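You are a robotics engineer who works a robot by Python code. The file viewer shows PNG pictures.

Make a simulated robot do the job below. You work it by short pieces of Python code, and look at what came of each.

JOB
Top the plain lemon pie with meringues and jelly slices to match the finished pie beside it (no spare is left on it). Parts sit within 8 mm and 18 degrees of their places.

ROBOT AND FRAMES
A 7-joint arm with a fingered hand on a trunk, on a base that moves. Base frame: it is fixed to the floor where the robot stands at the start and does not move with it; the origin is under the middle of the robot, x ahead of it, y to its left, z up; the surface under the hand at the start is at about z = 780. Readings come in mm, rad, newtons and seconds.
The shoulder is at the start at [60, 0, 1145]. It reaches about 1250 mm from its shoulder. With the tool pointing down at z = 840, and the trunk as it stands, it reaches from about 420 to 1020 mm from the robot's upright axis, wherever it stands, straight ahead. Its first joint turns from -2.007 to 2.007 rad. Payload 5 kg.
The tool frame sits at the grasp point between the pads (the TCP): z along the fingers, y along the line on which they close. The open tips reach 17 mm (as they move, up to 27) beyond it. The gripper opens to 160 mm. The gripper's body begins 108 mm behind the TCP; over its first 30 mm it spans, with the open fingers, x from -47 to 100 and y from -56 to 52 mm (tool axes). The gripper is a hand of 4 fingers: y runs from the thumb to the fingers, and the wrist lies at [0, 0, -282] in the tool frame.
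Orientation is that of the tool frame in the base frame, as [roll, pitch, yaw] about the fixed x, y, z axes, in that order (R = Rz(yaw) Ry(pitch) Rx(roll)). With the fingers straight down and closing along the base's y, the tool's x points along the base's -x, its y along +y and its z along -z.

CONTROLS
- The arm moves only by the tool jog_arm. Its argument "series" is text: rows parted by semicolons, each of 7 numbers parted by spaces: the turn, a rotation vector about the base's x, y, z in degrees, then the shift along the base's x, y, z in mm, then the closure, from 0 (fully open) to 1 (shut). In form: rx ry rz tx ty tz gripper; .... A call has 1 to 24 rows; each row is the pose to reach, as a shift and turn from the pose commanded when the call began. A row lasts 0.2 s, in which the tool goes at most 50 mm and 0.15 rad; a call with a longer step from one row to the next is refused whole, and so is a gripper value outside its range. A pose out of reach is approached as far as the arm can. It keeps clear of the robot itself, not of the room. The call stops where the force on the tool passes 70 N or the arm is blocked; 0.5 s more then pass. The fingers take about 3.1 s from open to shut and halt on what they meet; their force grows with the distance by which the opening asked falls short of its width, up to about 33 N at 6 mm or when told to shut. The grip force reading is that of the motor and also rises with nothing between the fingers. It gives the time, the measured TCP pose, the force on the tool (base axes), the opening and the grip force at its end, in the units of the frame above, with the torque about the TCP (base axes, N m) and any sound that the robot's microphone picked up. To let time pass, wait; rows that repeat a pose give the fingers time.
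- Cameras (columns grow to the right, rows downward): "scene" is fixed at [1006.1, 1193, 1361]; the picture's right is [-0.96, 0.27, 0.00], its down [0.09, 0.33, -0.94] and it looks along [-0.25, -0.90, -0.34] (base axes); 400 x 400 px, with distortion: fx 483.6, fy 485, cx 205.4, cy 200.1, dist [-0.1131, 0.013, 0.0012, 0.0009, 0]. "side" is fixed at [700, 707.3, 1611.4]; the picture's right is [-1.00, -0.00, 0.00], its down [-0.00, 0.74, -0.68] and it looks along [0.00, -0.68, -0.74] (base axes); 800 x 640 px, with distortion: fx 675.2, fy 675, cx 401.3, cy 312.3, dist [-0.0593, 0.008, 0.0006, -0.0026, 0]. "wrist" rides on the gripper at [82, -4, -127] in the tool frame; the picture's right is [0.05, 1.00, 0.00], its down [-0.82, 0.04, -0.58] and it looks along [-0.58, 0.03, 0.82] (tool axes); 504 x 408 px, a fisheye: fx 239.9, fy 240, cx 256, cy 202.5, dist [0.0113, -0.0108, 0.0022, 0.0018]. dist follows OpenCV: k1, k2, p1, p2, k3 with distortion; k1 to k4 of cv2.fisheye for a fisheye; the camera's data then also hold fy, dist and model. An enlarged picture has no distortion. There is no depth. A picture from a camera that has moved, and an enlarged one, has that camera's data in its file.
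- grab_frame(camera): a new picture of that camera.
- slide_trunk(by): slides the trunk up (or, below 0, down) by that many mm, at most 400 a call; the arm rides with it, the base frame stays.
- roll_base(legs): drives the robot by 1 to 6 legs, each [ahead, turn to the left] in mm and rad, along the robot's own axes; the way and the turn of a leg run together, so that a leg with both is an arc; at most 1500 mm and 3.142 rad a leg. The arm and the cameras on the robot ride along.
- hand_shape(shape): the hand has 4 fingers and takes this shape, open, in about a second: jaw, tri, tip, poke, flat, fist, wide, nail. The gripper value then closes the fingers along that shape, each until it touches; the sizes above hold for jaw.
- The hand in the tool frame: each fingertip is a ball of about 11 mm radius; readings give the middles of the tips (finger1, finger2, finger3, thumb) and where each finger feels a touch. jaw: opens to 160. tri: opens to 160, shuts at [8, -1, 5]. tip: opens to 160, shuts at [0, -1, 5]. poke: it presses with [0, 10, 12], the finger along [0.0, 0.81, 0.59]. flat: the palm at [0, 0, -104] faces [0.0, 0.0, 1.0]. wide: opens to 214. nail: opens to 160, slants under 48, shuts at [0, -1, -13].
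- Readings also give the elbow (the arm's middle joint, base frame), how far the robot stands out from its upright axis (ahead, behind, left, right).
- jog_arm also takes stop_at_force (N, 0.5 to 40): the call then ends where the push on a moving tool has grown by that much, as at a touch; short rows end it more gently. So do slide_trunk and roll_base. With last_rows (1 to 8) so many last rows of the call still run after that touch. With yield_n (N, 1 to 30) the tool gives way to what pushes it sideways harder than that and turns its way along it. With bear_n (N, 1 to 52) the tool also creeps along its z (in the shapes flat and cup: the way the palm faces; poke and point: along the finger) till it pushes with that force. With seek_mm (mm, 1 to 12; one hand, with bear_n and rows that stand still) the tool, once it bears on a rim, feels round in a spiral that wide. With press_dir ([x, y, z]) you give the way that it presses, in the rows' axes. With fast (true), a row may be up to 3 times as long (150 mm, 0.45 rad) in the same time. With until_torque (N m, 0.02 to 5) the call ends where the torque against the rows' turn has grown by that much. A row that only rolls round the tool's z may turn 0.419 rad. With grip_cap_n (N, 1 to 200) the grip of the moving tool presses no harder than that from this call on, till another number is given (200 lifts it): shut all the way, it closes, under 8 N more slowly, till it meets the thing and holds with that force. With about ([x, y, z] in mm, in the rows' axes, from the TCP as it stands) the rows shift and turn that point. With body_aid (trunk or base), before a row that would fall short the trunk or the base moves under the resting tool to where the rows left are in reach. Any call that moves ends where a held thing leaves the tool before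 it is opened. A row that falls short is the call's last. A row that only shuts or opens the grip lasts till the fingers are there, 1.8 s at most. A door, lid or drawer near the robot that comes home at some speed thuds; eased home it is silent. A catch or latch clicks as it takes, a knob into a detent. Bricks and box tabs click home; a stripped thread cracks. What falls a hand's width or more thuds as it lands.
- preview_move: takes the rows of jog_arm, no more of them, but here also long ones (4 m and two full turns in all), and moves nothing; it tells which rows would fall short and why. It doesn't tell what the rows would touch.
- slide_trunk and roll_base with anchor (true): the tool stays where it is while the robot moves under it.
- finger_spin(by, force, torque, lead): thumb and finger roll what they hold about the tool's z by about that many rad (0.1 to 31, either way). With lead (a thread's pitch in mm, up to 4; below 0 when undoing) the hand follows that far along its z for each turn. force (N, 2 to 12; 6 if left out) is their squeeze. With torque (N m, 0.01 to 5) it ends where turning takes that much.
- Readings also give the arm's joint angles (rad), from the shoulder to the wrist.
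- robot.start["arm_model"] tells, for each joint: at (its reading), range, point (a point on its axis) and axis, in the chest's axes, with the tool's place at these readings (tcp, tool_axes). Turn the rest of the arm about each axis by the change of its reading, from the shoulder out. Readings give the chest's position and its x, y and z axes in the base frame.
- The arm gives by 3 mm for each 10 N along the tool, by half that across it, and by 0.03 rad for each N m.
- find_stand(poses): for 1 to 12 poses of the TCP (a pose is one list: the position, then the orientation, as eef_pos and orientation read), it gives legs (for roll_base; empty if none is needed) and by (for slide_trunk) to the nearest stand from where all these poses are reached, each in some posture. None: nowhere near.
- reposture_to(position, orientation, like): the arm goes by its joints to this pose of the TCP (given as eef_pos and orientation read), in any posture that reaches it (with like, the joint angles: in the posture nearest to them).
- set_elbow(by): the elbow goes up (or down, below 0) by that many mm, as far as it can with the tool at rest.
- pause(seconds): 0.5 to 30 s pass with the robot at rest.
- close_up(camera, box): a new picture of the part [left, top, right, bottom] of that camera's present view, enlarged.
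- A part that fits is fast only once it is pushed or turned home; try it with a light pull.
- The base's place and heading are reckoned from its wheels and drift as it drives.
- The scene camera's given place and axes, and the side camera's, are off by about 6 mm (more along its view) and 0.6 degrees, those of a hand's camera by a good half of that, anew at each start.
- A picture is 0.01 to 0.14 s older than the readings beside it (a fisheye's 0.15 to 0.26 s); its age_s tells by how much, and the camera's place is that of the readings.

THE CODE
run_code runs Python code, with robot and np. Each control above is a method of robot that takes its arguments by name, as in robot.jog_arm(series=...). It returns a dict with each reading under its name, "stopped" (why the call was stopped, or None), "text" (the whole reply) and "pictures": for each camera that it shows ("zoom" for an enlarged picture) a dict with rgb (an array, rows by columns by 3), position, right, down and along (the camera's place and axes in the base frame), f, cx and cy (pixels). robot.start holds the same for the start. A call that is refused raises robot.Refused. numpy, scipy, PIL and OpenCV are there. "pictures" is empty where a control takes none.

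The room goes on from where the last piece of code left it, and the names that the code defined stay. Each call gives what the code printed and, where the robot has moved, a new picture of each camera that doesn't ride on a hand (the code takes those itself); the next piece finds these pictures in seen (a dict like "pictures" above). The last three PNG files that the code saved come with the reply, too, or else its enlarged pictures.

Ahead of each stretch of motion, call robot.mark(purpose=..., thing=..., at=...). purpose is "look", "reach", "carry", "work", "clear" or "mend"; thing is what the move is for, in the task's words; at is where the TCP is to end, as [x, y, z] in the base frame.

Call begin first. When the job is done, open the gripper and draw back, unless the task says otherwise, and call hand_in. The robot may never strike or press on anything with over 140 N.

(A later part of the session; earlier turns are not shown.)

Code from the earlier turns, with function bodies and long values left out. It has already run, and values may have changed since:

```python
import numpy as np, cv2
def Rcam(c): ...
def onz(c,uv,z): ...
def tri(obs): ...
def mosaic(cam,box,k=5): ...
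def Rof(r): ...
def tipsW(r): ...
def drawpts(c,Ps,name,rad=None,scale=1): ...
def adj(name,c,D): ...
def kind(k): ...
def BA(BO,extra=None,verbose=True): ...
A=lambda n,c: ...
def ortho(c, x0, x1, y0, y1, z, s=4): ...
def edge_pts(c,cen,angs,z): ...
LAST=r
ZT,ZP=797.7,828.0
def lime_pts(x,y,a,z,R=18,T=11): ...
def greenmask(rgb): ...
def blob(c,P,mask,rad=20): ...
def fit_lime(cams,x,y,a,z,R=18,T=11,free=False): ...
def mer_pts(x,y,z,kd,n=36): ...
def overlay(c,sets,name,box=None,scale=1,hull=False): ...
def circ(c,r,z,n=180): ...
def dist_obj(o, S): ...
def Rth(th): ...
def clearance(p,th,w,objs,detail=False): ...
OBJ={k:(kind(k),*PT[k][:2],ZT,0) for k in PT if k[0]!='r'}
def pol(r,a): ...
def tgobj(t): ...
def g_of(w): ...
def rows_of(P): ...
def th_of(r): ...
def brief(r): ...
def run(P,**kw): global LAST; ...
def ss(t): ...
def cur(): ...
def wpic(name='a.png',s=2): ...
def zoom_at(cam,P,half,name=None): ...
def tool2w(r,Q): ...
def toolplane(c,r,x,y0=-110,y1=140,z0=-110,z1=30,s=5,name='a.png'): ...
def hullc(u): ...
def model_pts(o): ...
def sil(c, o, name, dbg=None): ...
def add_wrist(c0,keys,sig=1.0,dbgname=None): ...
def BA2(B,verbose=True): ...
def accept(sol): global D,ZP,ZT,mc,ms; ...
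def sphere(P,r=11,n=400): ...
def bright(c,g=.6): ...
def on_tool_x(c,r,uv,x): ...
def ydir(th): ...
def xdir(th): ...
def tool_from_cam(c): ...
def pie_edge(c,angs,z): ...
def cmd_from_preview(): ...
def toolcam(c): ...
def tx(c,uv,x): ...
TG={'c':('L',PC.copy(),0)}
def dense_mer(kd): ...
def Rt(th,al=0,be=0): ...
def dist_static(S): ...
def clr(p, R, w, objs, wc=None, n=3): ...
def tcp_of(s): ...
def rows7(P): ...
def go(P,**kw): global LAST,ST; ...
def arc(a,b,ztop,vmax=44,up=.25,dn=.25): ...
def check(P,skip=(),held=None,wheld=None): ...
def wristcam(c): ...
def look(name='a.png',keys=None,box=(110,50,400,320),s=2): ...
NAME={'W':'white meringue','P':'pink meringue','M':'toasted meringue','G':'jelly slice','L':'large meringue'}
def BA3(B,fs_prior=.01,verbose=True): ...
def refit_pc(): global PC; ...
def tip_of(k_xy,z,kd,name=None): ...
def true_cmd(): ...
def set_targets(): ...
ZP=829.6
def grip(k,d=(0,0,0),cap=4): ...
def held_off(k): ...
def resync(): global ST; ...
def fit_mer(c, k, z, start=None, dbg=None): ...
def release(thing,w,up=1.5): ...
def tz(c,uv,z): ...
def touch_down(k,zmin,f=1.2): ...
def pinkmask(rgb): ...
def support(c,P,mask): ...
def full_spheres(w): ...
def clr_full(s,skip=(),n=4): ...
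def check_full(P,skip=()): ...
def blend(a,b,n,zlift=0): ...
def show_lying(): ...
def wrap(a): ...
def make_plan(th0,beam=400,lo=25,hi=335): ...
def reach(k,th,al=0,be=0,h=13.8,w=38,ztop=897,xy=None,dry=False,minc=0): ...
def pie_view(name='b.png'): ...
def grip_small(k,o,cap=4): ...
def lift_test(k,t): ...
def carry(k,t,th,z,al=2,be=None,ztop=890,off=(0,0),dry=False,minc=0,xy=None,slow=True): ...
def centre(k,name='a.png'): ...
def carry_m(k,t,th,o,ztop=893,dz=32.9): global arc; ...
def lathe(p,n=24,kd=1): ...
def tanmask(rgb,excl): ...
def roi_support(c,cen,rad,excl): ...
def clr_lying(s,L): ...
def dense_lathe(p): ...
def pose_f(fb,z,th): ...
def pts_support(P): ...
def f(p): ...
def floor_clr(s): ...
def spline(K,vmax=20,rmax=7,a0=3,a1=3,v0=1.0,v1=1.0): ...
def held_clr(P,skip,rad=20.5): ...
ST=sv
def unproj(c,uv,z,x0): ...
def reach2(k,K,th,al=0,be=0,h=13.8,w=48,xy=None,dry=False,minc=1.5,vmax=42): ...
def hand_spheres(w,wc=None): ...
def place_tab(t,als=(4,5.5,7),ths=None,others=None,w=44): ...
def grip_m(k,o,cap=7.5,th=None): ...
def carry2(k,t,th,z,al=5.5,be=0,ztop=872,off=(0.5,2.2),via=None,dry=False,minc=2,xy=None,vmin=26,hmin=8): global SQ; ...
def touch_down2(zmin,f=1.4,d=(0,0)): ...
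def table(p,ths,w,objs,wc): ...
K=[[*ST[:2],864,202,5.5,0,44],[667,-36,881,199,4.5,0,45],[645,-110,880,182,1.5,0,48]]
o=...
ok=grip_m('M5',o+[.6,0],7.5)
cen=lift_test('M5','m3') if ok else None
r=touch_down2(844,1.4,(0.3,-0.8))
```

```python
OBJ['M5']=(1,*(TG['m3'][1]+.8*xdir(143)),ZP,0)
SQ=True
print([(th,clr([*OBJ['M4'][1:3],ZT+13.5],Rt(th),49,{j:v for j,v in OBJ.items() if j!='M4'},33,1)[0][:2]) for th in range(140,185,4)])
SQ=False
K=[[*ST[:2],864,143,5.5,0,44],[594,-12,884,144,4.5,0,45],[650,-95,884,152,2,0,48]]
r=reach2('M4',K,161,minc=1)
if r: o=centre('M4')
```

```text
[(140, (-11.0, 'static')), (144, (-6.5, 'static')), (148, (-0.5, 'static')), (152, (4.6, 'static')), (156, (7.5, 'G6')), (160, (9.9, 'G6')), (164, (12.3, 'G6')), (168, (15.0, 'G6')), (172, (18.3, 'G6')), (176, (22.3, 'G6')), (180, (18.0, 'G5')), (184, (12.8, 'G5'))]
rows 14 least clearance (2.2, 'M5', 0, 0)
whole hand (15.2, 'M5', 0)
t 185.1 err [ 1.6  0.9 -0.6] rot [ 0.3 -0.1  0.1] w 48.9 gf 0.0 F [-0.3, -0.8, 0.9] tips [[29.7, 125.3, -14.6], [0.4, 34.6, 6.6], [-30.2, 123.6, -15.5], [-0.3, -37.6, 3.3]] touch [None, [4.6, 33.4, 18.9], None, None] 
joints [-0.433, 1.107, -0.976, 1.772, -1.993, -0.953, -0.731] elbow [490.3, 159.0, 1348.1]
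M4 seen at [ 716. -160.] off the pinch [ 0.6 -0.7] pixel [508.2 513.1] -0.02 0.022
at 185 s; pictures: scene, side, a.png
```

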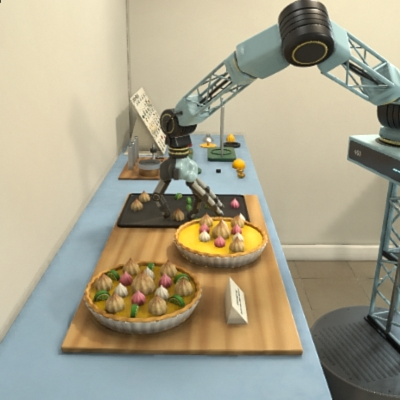

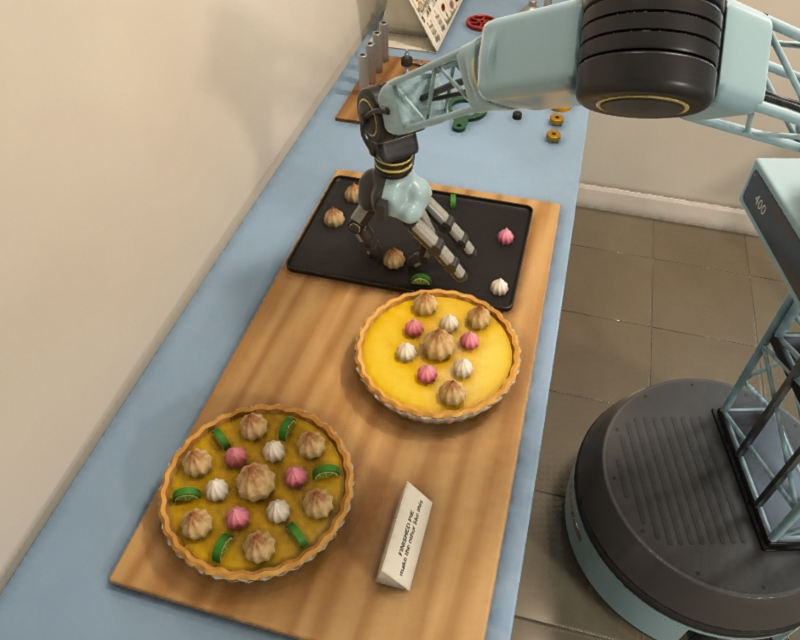

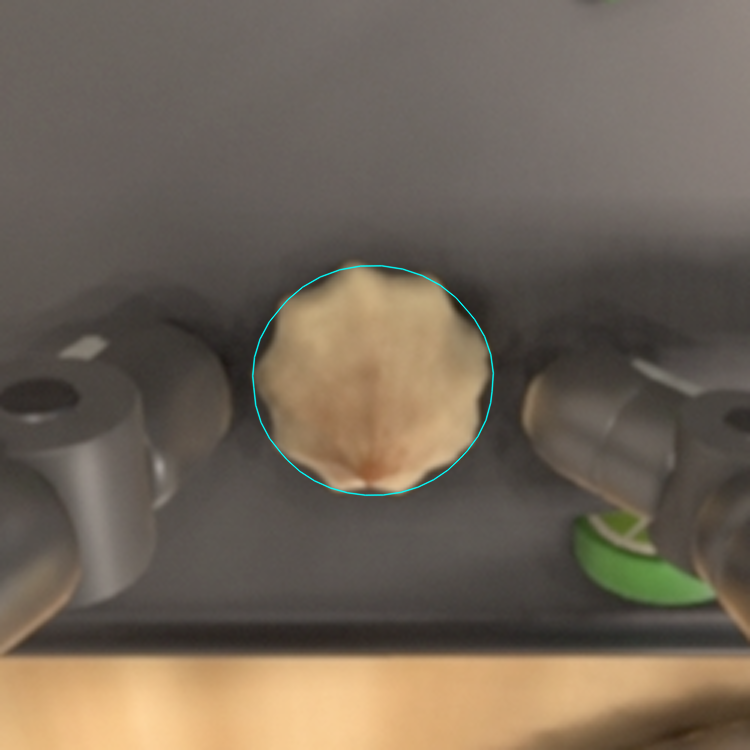

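```python
def grip_m(k,o,cap=7.5,th=None):
    a=ST.copy();a[:2]+=o[0]*xdir(ST[3])+o[1]*ydir(ST[3]);th0=ST[3]
    if th is not None: a[3]=th
    t=LAST.get('touch');on=t is not None and any(t[i] is not None and t[i][2]>15 for i in(1,3))
    if not on:
        P=[np.r_[a[:2],a[2]-d,a[3:]] for d in(.2,1.0,1.8,2.6,3.4)]
        if abs(a[3]-th0)>2: m=(ST+P[0])/2;m[2]=ST[2];P=[m]+P
        r=go(P,stop_at_force=1.5)
        if r['stopped']:
            if abs((th_of(r)-a[3]+180)%360-180)>1.5: print('stopped early');resync();return False
            ST[:2]=a[:2];ST[:3]+=true_cmd()
        a=ST.copy()
    q=a.copy();q[6]=25;q[2]+=max(0,LAST['ft_force'][2]-1)*.3
    r=go([q,q,q],grip_cap_n=cap);print(ST[:3].round(1))
    t=r.get('touch');ok=t is not None and t[1] is not None and t[3] is not None and 30<r['width']<39 and r['grasp_force']>cap*.6
    print('held' if ok else 'NOT HELD');return ok
ok=grip_m('M4',o+[.4,0],7.5)
cen=lift_test('M4','m0') if ok else None
if cen is not None and abs(cen[0]-517)<10 and abs(cen[1]-519)<9:
    r=carry2('M4','m0',117,850.5,ztop=897,off=(1,3.2),via=[(738,-60,893),(738,40,898)],minc=4)
c=look('a.png',box=(150,70,360,280))
```

```text
t 186.1 err [-0.5  1.9 -0.8] rot [ 0.1 -0.1  0.1] w 34.1 gf 7.6 F [-0.36, 0.12, 0.84] tips [[30.2, 120.7, -11.5], [-0.6, 25.6, 6.6], [-30.9, 121.4, -12.1], [-0.8, -30.4, 4.4]] touch [None, [-0.5, 17.3, 6.2], None, [-0.4, -20.4, 4.5]] 
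[ 716.3 -159.2  812.2]
held
t 187.8 err [-0.2  0.5  0.5] rot [ 0.1 -0.1  0.1] w 34.0 gf 7.4 F [0.2, -0.4, -0.6] tips [[30.1, 96.3, 4.6], [0.6, 24.5, 6.0], [-29.9, 94.6, 4.6], [0.6, -30.0, 3.2]] touch [None, [-0.3, 16.8, 5.7], None, [-0.6, -19.5, 5.4]] 
pixel after lift [508.3 521. ]
rows 19 least clearance (9.6, 'static', 24, 18)
speed 26.0 held part clears by (20.3, 'W3')
t 191.9 err [ 0.8  1.7 -0.3] rot [-0.1 -0.3  0.1] w 34.0 gf 7.9 F [0.0, 0.3, 0.2] tips [[30.1, 96.3, 4.6], [0.6, 24.5, 6.0], [-29.9, 94.6, 4.6], [0.6, -30.0, 3.2]] touch [None, [-0.2, 17.4, 6.1], None, [-0.6, -20.1, 4.9]]
at 192 s; pictures: scene, side, a.png
```

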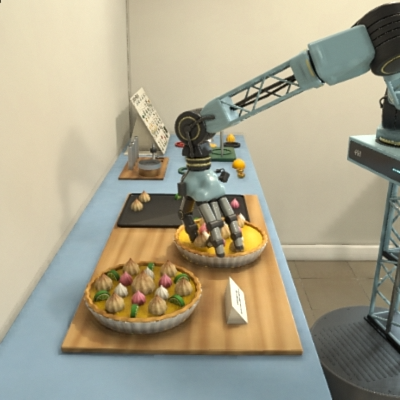

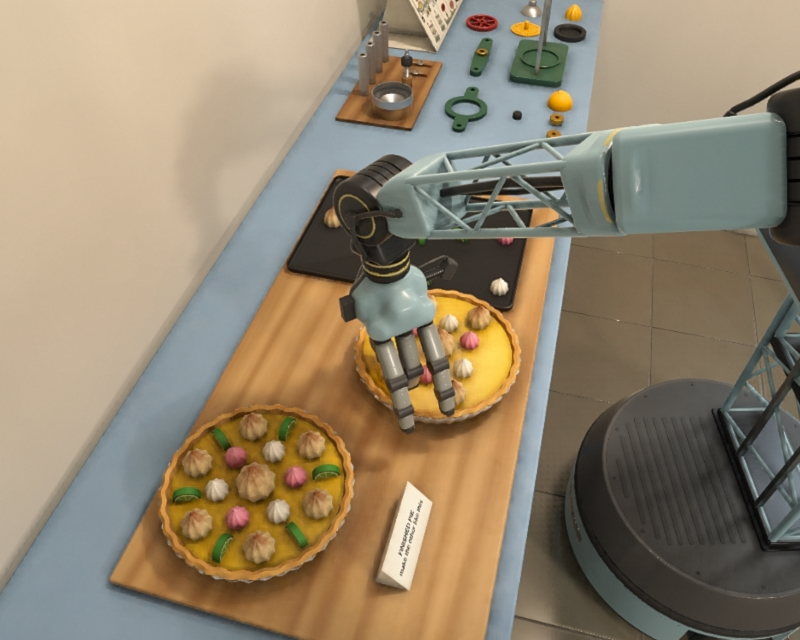

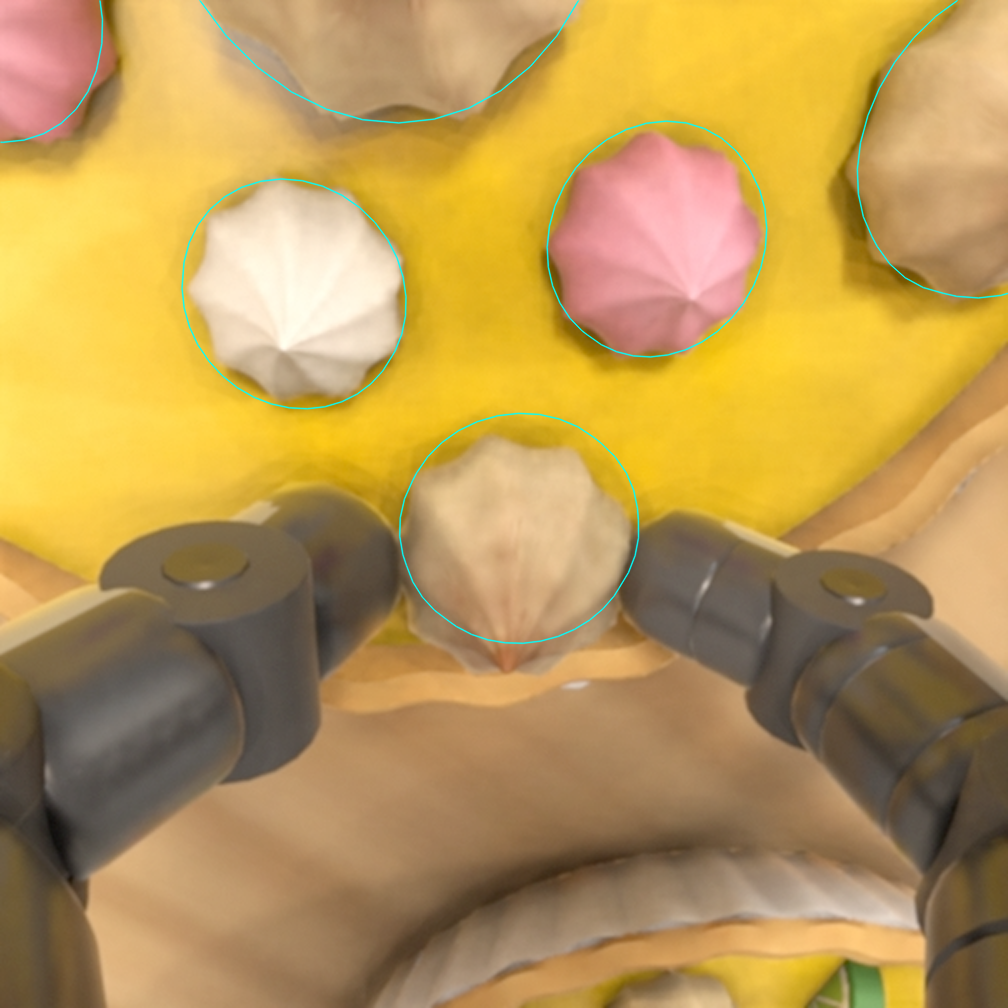

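```python
r=touch_down2(844,1.4,(0.2,0))
release(NAME['M'],44,up=.8);LASTPUT='M4'
c=look('a.png',box=(150,70,360,280))
SQ=True
for k in('M1','M2'): print(k,[(th,clr([*OBJ[k][1:3],ZT+13.5],Rt(th),49,{j:v for j,v in OBJ.items() if j!=k},33,1)[0][:2]) for th in range(80,135,5)])
place_tab('m2',(5.5,));place_tab('m5',(5.5,))
```

```text
STOPPED at [716.3923613  121.3808647  844.80293505]
t 193.4 err [-0.  0. -0.] rot [-0.1 -0.3  0.1] w 34.4 gf 7.5 F [0.4, 0.3, 1.1] tips [[30.1, 96.3, 4.6], [0.6, 24.5, 6.0], [-29.9, 94.6, 4.6], [-0.5, -30.3, 3.5]] touch [None, [0.1, 16.7, 5.6], None, [-0.4, -20.9, 6.6]] stopped in row 5: the force on the tool changed by as much as was asked; the commanded pose now lies on the row's line, as far along as the tool got
   > stopped in row 5: the force on the tool changed by as much as was asked; the commanded pose now lies on the row's line, as far along as the tool got
down at [716.8 120.6 846.2]
t 195.3 err [-0.8 -0.4 -0.6] rot [-0.1 -0.3  0.1] w 43.8 gf 0.0 F [-0.4, 0.1, 0.1] tips [[29.5, 112.9, -6.4], [-0.3, 31.7, 5.4], [-29.8, 116.0, -6.6], [0.4, -34.9, 3.9]] touch None 
M1 [(80, (-8.5, 'M2')), (85, (-8.0, 'M2')), (90, (-5.0, 'M2')), (95, (-0.2, 'M2')), (100, (5.4, 'static')), (105, (6.7, 'static')), (110, (8.3, 'static')), (115, (10.1, 'static')), (120, (12.1, 'static')), (125, (11.9, 'static')), (130, (10.1, 'static'))]
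M2 [(80, (3.3, 'static')), (85, (11.4, 'static')), (90, (14.6, 'static')), (95, (11.8, 'static')), (100, (9.0, 'static')), (105, (6.5, 'static')), (110, (4.1, 'static')), (115, (2.0, 'static')), (120, (0.1, 'static')), (125, (-1.5, 'static')), (130, (-2.7, 'static'))]
m2 5.5 [(75, 5.8), (80, 5.8), (85, 6.3), (90, 5.4), (95, 3.7), (235, 5.4), (240, 5.8), (245, 5.8)]
m5 5.5 [(50, 3.5), (55, 6.3), (60, 5.8), (65, 5.8), (255, 5.8), (260, 5.8), (265, 6.3), (270, 5.4), (275, 3.4)]
at 195 s; pictures: scene, side, a.png
```

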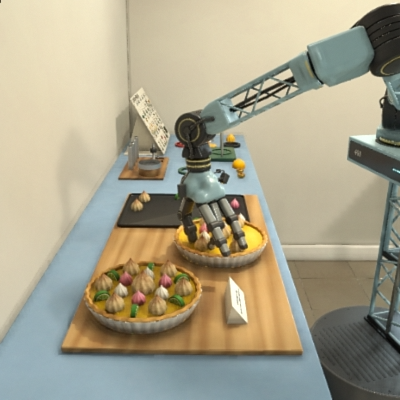

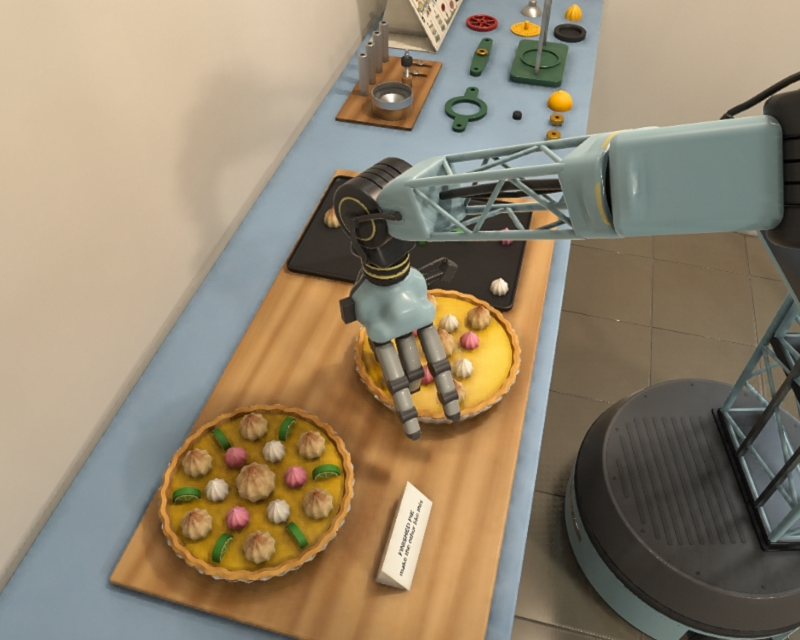

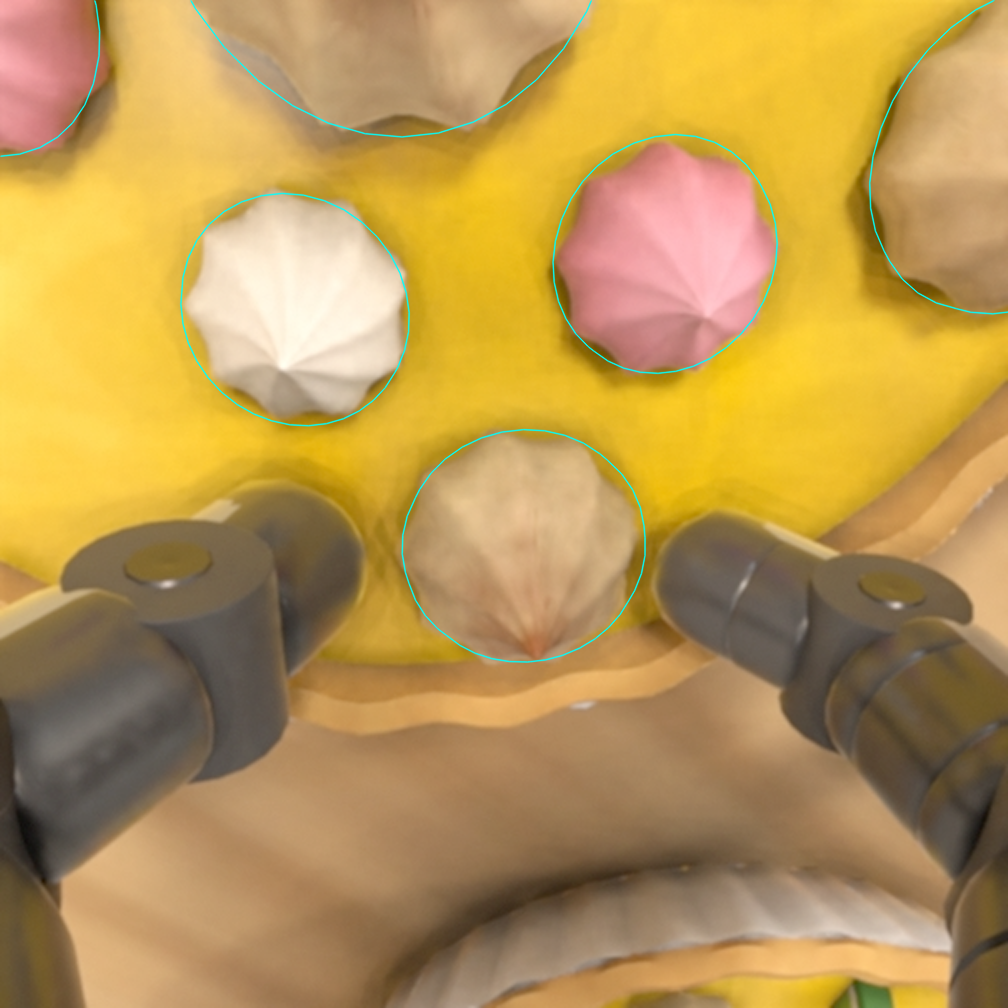

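```python
SQ=False
K=[[*ST[:2],866,117,5.5,0,44],[724,98,887,117,5,0,45],[750,-40,893,115,3,0,48],[782,-250,885,112,.5,0,48]]
r=reach2('M1',K,112,minc=1,vmax=45)
if r: o=centre('M1')
```

```text
rows 19 least clearance (2.7, 'M4', 0, 0)
whole hand (14.2, 'M4', 0)
t 199.5 err [-0.7 -1.9  1. ] rot [ 0.  -0.4  0.3] w 46.9 gf 0.0 F [0.3, 0.6, 0.4] tips [[30.1, 124.1, -15.4], [0.4, 33.8, 5.3], [-29.8, 122.6, -13.2], [0.0, -36.1, 4.0]] touch None 
joints [-0.115, 1.309, -1.084, 1.332, -1.962, -1.178, 0.108] elbow [548.5, 18.8, 1258.3]
M1 seen at [ 791.2 -342.1] off the pinch [-0.2  1.9] pixel [519.2 516.3] -0.03 0.021
at 200 s; pictures: scene, side, a.png
```

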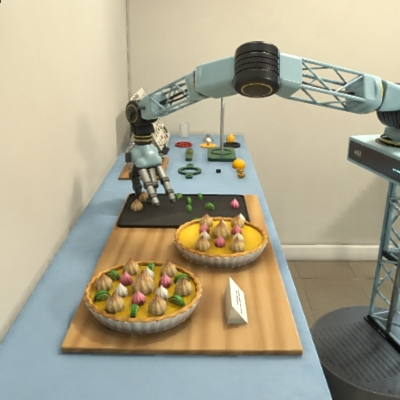

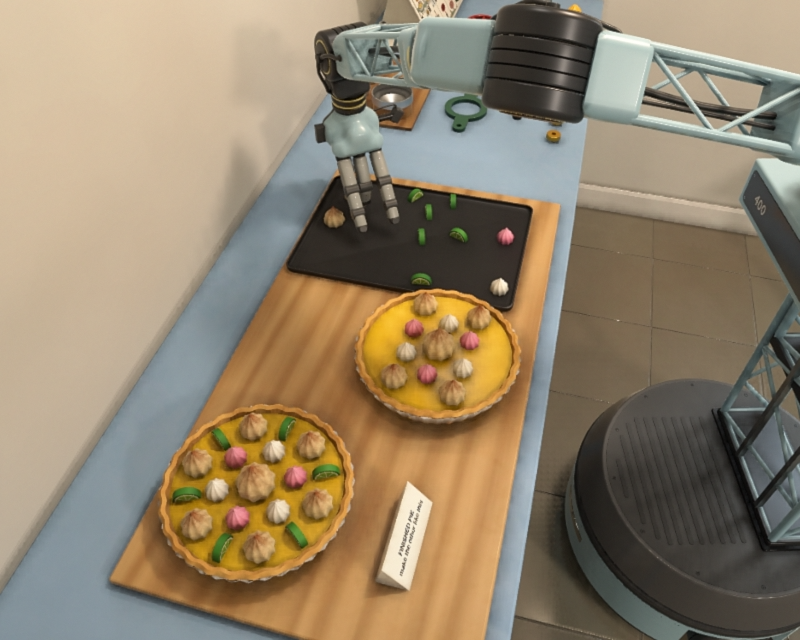

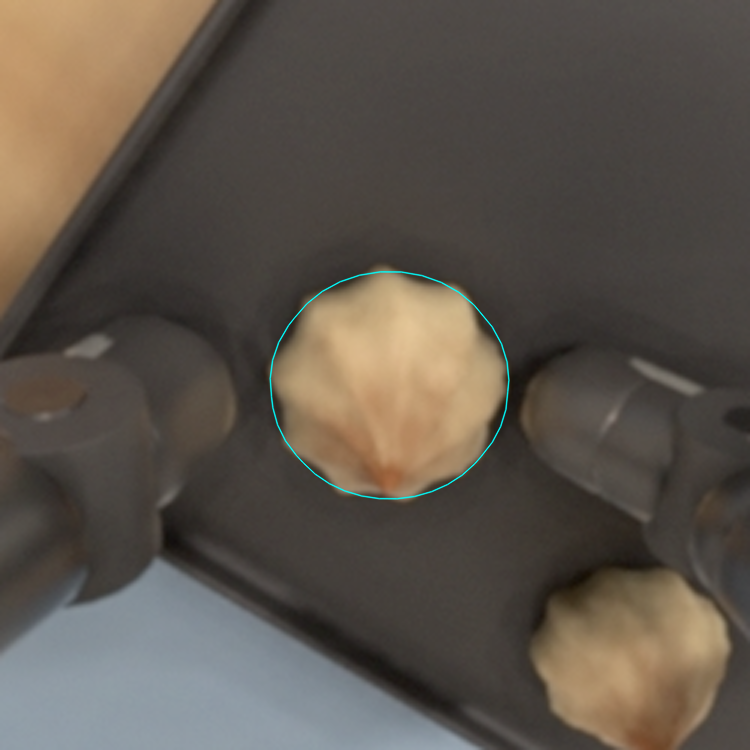

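```python
ok=grip_m('M1',o+[.4,0],7.5)
cen=lift_test('M1','m2') if ok else None
if cen is not None and abs(cen[0]-517)<10 and abs(cen[1]-519)<9:
    r=carry2('M1','m2',83,850.5,ztop=893,off=(1,3.2),via=[(680,-180,880),(585,-25,894)],minc=4)
c=look('a.png',box=(150,70,360,280))
```

```text
STOPPED at [ 793.3325241  -340.30123445  810.90351524]
t 201.0 err [-0. -0. -0.] rot [ 0.  -0.4  0.3] w 47.2 gf 0.0 F [0.1, 0.1, 0.3] tips [[30.1, 124.1, -15.4], [0.4, 33.8, 5.3], [-29.8, 122.6, -13.2], [0.0, -36.1, 4.0]] touch [None, [6.1, 32.5, 19.1], None, None] stopped in row 5: the force on the tool changed by as much as was asked; the commanded pose now lies on the row's line, as far along as the tool got
   > stopped in row 5: the force on the tool changed by as much as was asked; the commanded pose now lies on the row's line, as far along as the tool got
t 202.5 err [ 1.1  0.3 -0.3] rot [ 0.  -0.4  0.3] w 35.3 gf 6.9 F [-0.05, 0.02, 0.27] tips [[29.5, 104.6, -0.2], [0.2, 26.8, 6.4], [-30.0, 105.4, -0.7], [0.9, -28.9, 4.9]] touch [None, [0.1, 17.5, 5.6], None, [-0.1, -19.3, 5.7]] 
[ 792.3 -340.5  811. ]
held
t 204.1 err [1.9 1.1 0.1] rot [ 0.  -0.4  0.3] w 35.3 gf 7.7 F [0.4, -0.2, 0.4] tips [[29.7, 94.9, 5.2], [0.2, 26.8, 6.4], [-30.1, 99.9, 3.6], [0.9, -28.9, 4.9]] touch [None, [-0.1, 17.4, 5.7], None, [-0.5, -18.7, 5.4]] 
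pixel after lift [514.4 517.5]
rows 24 least clearance (9.6, 'static', 27, 23)
speed 33.0 held part clears by (12.3, 'M5')
t 209.2 err [0.5 0.9 0.8] rot [-0.4 -0.2  0.1] w 35.3 gf 8.0 F [0.6, -0.8, 0.2] tips [[29.7, 94.9, 5.2], [0.2, 26.8, 6.4], [-30.1, 99.9, 3.6], [0.9, -28.9, 4.9]] touch [None, [0.8, 18.6, 6.3], None, [-0.1, -19.8, 5.2]]
at 209 s; pictures: scene, side, a.png
```

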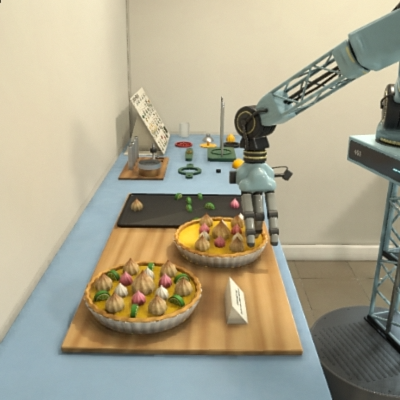

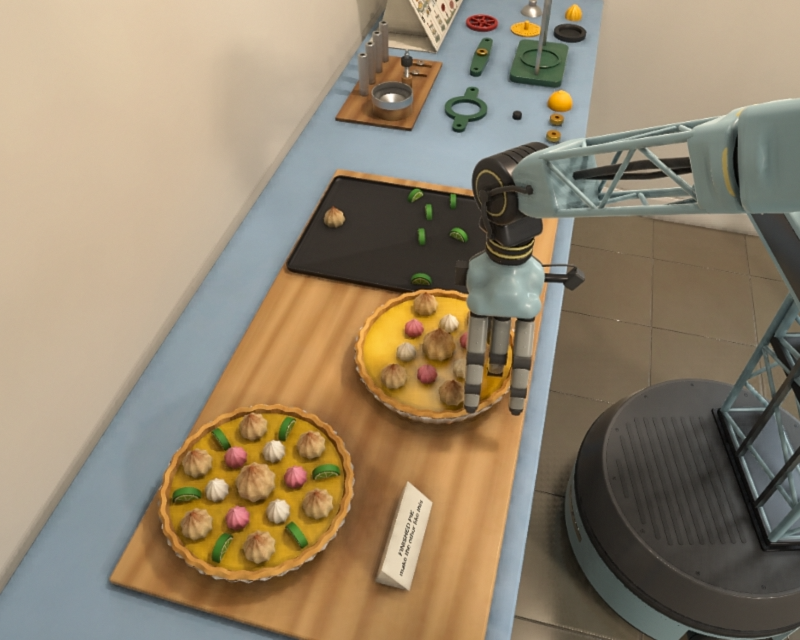

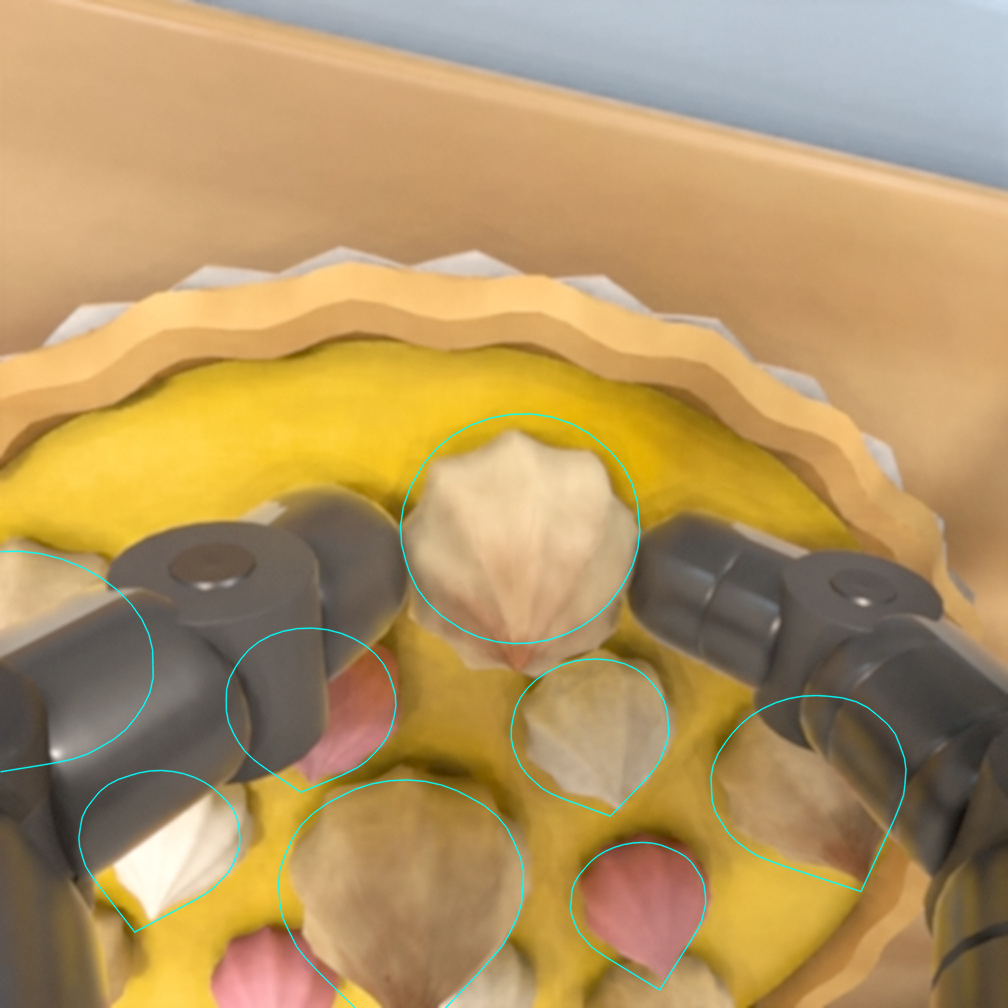

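```python
r=touch_down2(844,1.4,(1.2,0.8))
release(NAME['M'],44,up=.8);LASTPUT='M1'
c=look('b.png',box=(150,70,360,280))
```

```text
STOPPED at [569.52142638  94.66861382 846.00541567]
t 211.1 err [-0.  0. -0.] rot [-0.4 -0.2  0.1] w 35.3 gf 7.3 F [-0.4, 0.1, 0.4] tips [[29.7, 94.9, 5.2], [0.2, 26.8, 6.4], [-30.1, 99.9, 3.6], [0.9, -28.9, 4.9]] touch [None, [0.0, 17.7, 6.2], None, [0.8, -20.1, 6.6]] stopped in row 5: the force on the tool changed by as much as was asked; the commanded pose now lies on the row's line, as far along as the tool got
   > stopped in row 5: the force on the tool changed by as much as was asked; the commanded pose now lies on the row's line, as far along as the tool got
down at [569.4  94.4 845.6]
t 213.0 err [0.1 0.2 0.1] rot [-0.4 -0.2  0.1] w 43.6 gf 0.3 F [0.6, 0.5, 1.6] tips [[29.7, 94.9, 5.2], [-0.1, 31.3, 6.5], [-30.1, 99.9, 3.6], [0.1, -33.6, 3.4]] touch [None, None, None, [3.1, -39.6, 17.7]]
at 213 s; pictures: scene, side, b.png
```

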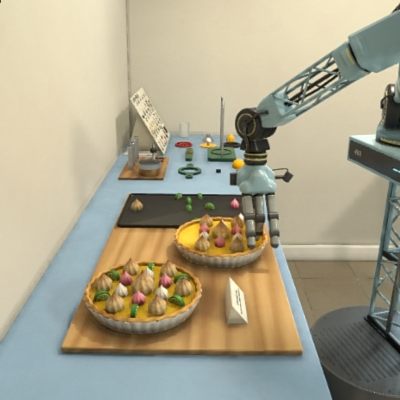

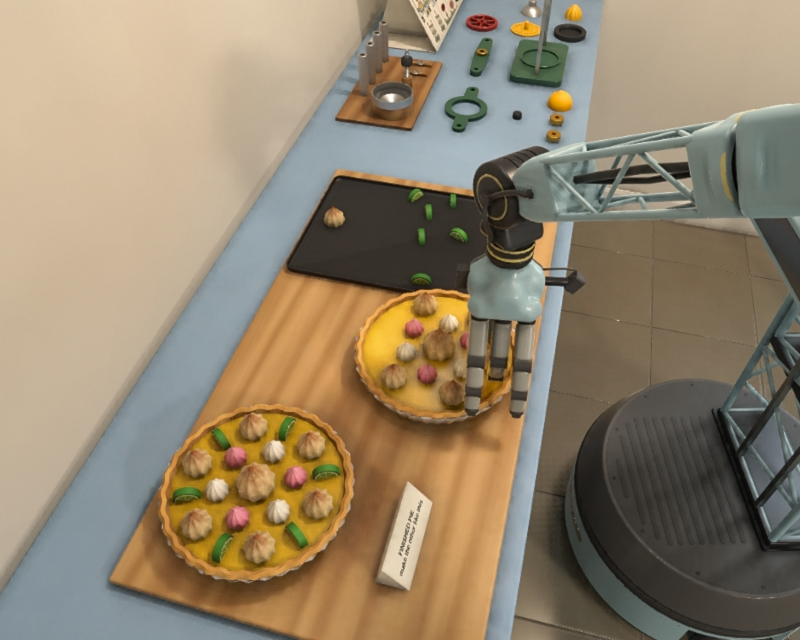

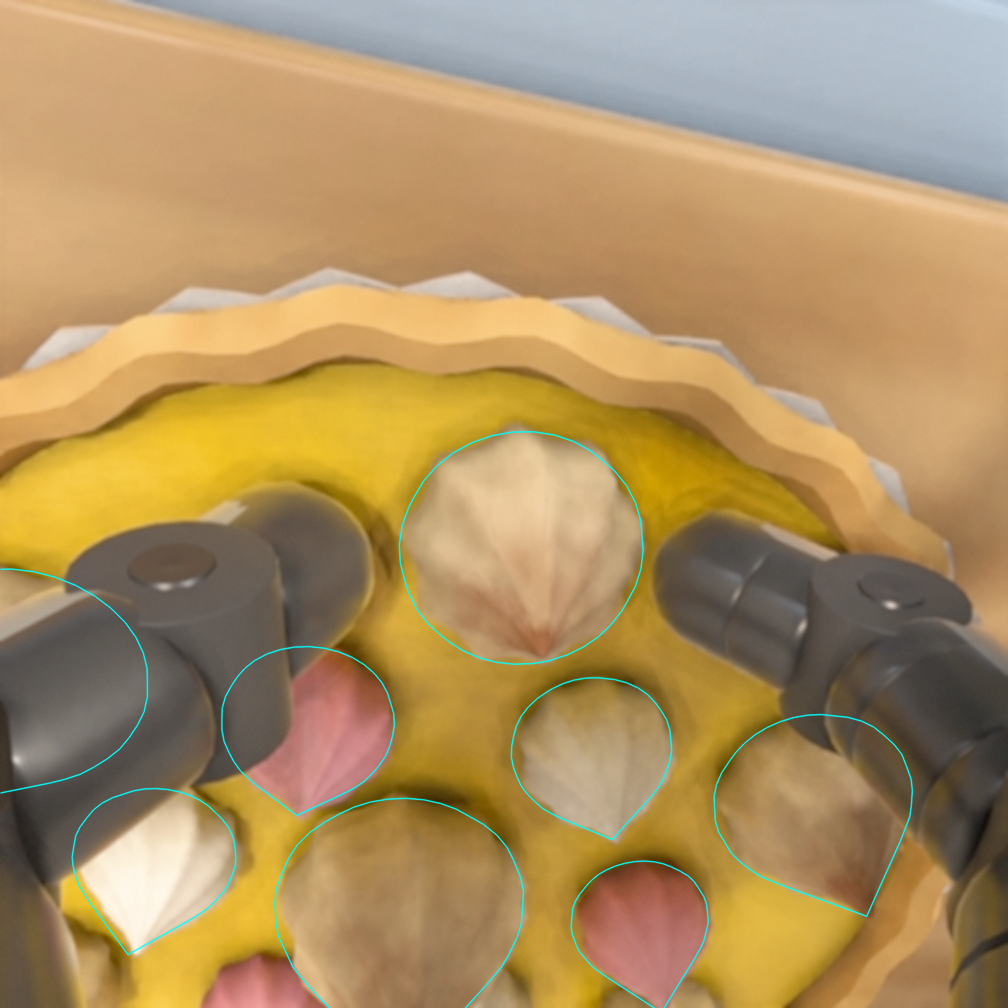

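```python
SQ=True
K=[[*ST[:2],868,83,5.5,0,44],[578,78,889,83,5.5,0,45],[650,-30,899,85,4,0,48],[785,-212,884,88,.8,0,48]]
r=reach2('M2',K,88,minc=1,vmax=45)
if r: o=centre('M2')
```

```text
rows 19 least clearance (3.1, 'M1', 0, 0)
whole hand (16.5, 'board', 0)
t 217.2 err [ 0.1 -1.9  0.7] rot [-0.5 -0.1  0.2] w 47.6 gf 0.1 F [0.4, 0.1, 0.8] tips [[29.9, 124.3, -15.2], [-0.1, 33.9, 6.4], [-30.2, 124.3, -13.8], [-0.2, -35.9, 4.3]] touch None 
joints [-0.22, 1.337, -1.119, 1.307, -1.941, -1.206, 0.637] elbow [548.7, 68.1, 1244.1]
M2 seen at [ 825.6 -270.2] off the pinch [0.5 1.1] pixel [515.8 513.5] -0.01 0.019
at 217 s; pictures: scene, side, a.png
```

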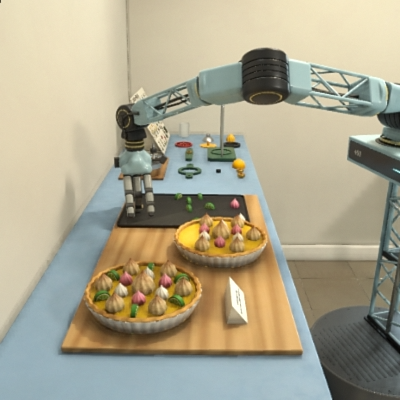

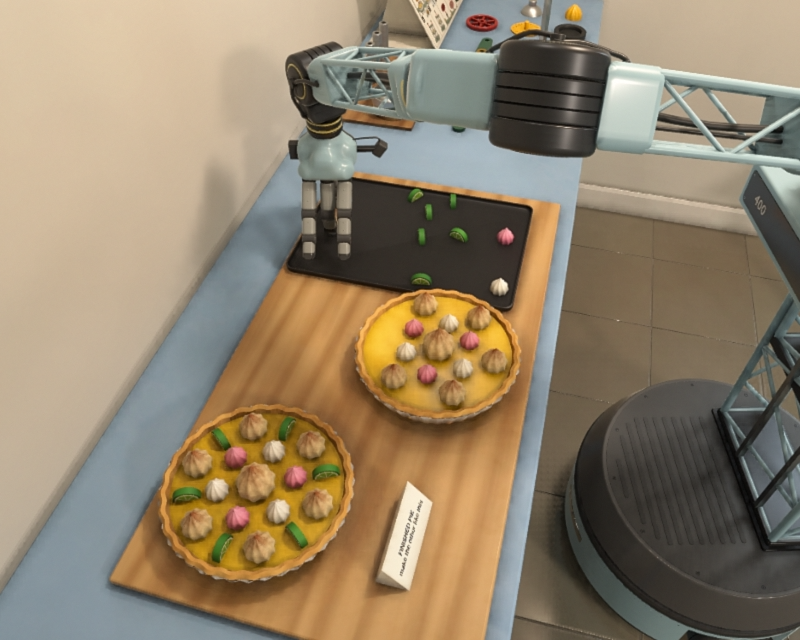

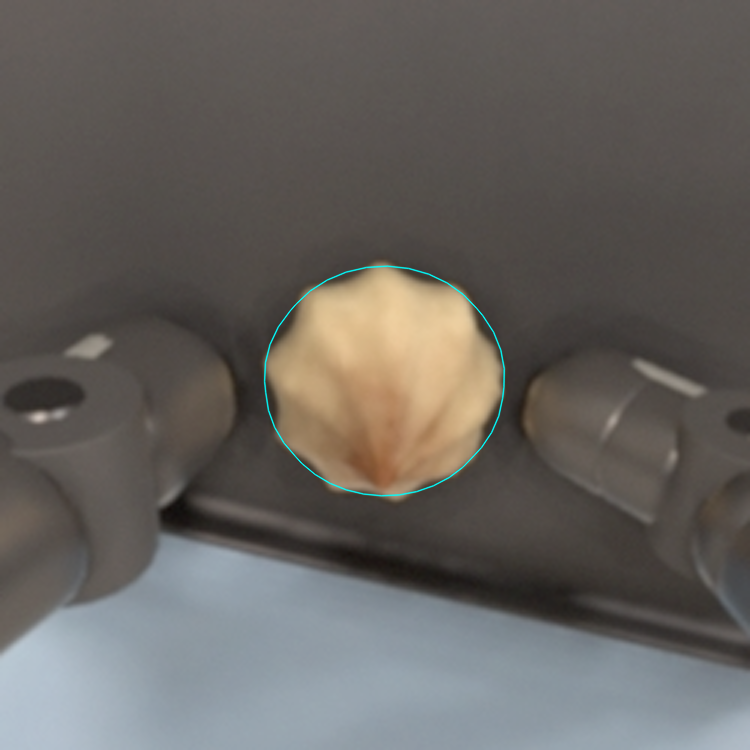

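```python
ok=grip_m('M2',o+[.2,0],7.5)
cen=lift_test('M2','m5') if ok else None
if cen is not None and abs(cen[0]-517)<10 and abs(cen[1]-519)<9:
    r=carry2('M2','m5',58,850.5,ztop=880,off=(1,3.0),via=[(775,-90,878)],minc=4)
c=look('a.png',box=(150,70,360,280))
```

```text
STOPPED at [ 827.87459188 -268.93929345  811.31004359]
t 218.4 err [-0.  0. -0.] rot [-0.4 -0.2  0.2] w 47.1 gf 0.0 F [-0.1, 0.3, 1.3] tips [[29.9, 124.3, -15.2], [-0.1, 33.9, 6.4], [-30.2, 124.3, -13.8], [-0.2, -35.9, 4.3]] touch [None, [0.3, 33.2, 18.4], None, None] stopped in row 3: the force on the tool changed by as much as was asked; the commanded pose now lies on the row's line, as far along as the tool got
   > stopped in row 3: the force on the tool changed by as much as was asked; the commanded pose now lies on the row's line, as far along as the tool got
t 220.1 err [-0.3  0.6 -1.2] rot [-0.5 -0.2  0.2] w 33.9 gf 8.2 F [0.27, -0.03, -0.09] tips [[30.2, 103.7, 0.3], [-0.8, 26.0, 5.4], [-30.0, 107.0, -1.3], [0.1, -29.4, 3.2]] touch [None, [1.1, 18.4, 7.1], None, [-1.4, -19.6, 5.4]] 
[ 826.7 -269.4  811.6]
held
t 221.7 err [-0.5 -0.3 -1.6] rot [-0.5 -0.2  0.2] w 33.9 gf 7.4 F [0.0, -0.7, -0.1] tips [[29.6, 94.0, 5.2], [-0.8, 26.0, 5.4], [-30.0, 101.0, 2.9], [0.1, -29.4, 3.2]] touch [None, [0.0, 18.5, 6.0], None, [-1.0, -19.7, 5.7]] 
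pixel after lift [513.3 519.5]
rows 20 least clearance (9.6, 'static', 24, 19)
speed 26.0 held part clears by (17.0, 'static')
t 226.0 err [ 1.2 -0.5 -0.6] rot [-0.5  0.2  0.2] w 33.9 gf 6.8 F [0.4, 0.4, -0.4] tips [[29.6, 94.0, 5.2], [-0.8, 26.0, 5.4], [-30.0, 101.0, 2.9], [0.1, -29.4, 3.2]] touch [None, [0.2, 17.4, 5.9], None, [-1.6, -19.2, 4.9]]
at 226 s; pictures: scene, side, a.png
```

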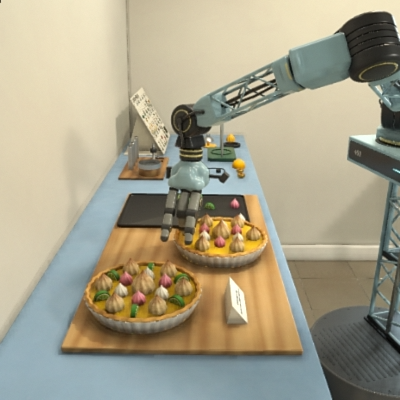

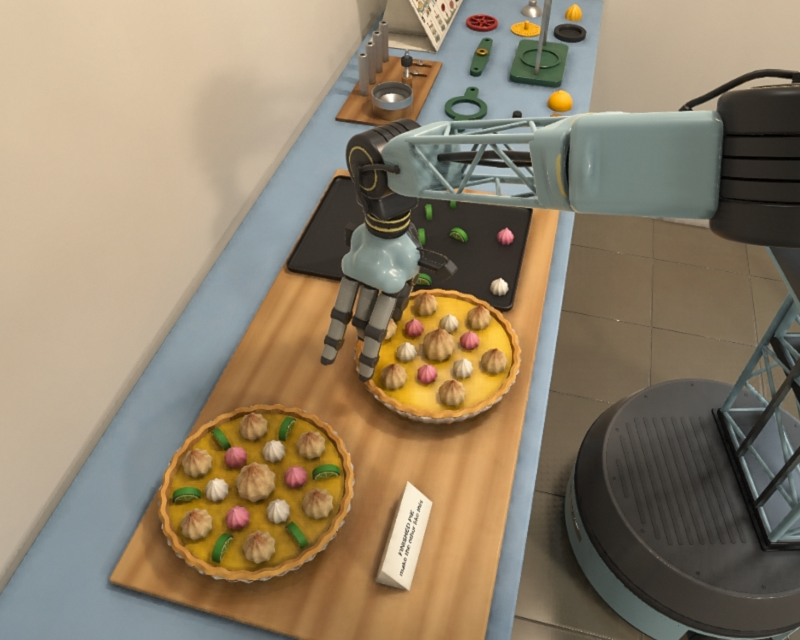

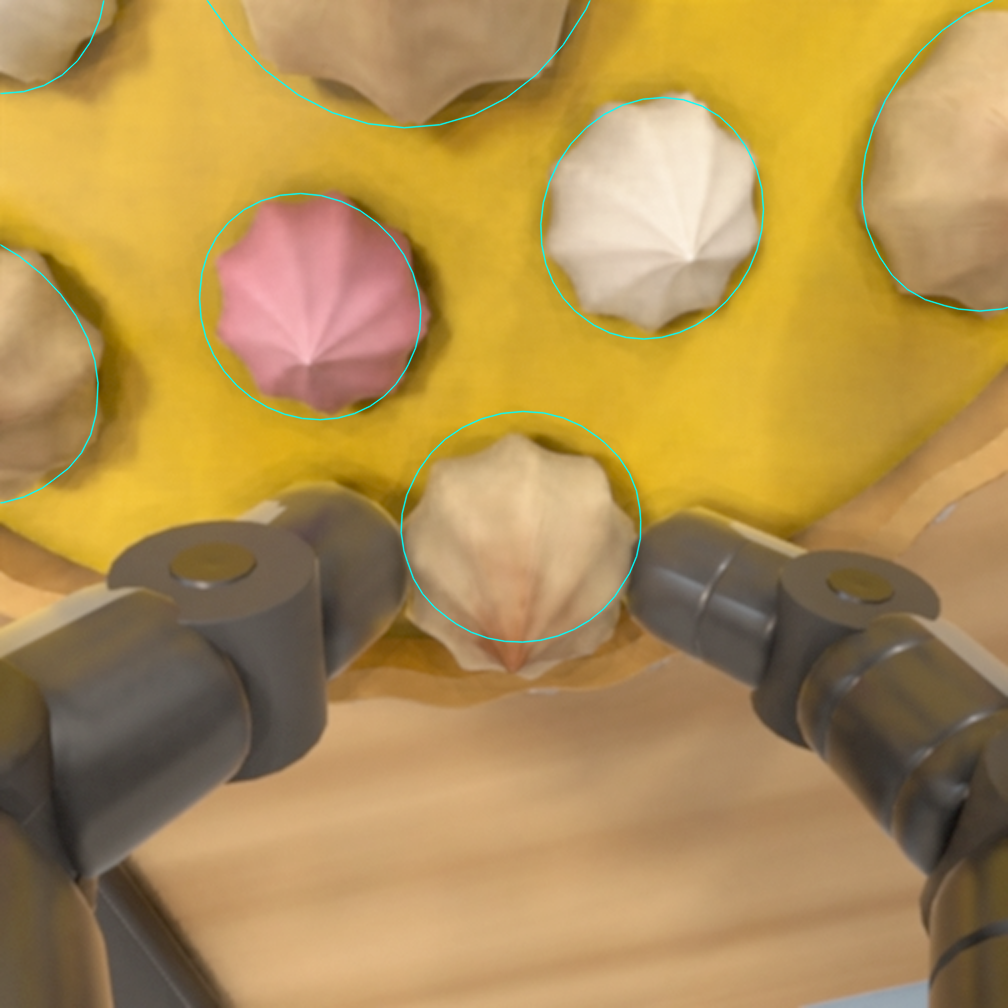

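```python
r=touch_down2(844,1.4,(0.7,0.6))
release(NAME['M'],44,up=.8);LASTPUT='M2'
c=look('a.png',box=(150,70,360,280))
c=pie_view('b.png')
```

```text
STOPPED at [730.36308482  36.67616643 846.60706413]
t 227.9 err [ 0.  0. -0.] rot [-0.5  0.2  0.2] w 33.9 gf 7.6 F [-0.5, -0.3, 0.5] tips [[29.6, 94.0, 5.2], [-0.8, 26.0, 5.4], [-30.0, 101.0, 2.9], [0.1, -29.4, 3.2]] touch [None, [0.2, 18.2, 6.4], None, [0.0, -20.3, 7.0]] stopped in row 5: the force on the tool changed by as much as was asked; the commanded pose now lies on the row's line, as far along as the tool got
   > stopped in row 5: the force on the tool changed by as much as was asked; the commanded pose now lies on the row's line, as far along as the tool got
down at [729.4  37.7 843.8]
t 229.4 err [-0.5 -0.9  1.8] rot [-0.5  0.2  0.2] w 45.7 gf 0.0 F [1.3, -1.6, 1.1] tips [[29.7, 100.1, 1.9], [-0.5, 31.7, 6.4], [-29.6, 101.6, 1.7], [0.2, -35.8, 4.5]] touch [None, None, None, [4.7, -39.9, 18.1]] 
at 229 s; pictures: scene, side, a.png, b.png
```

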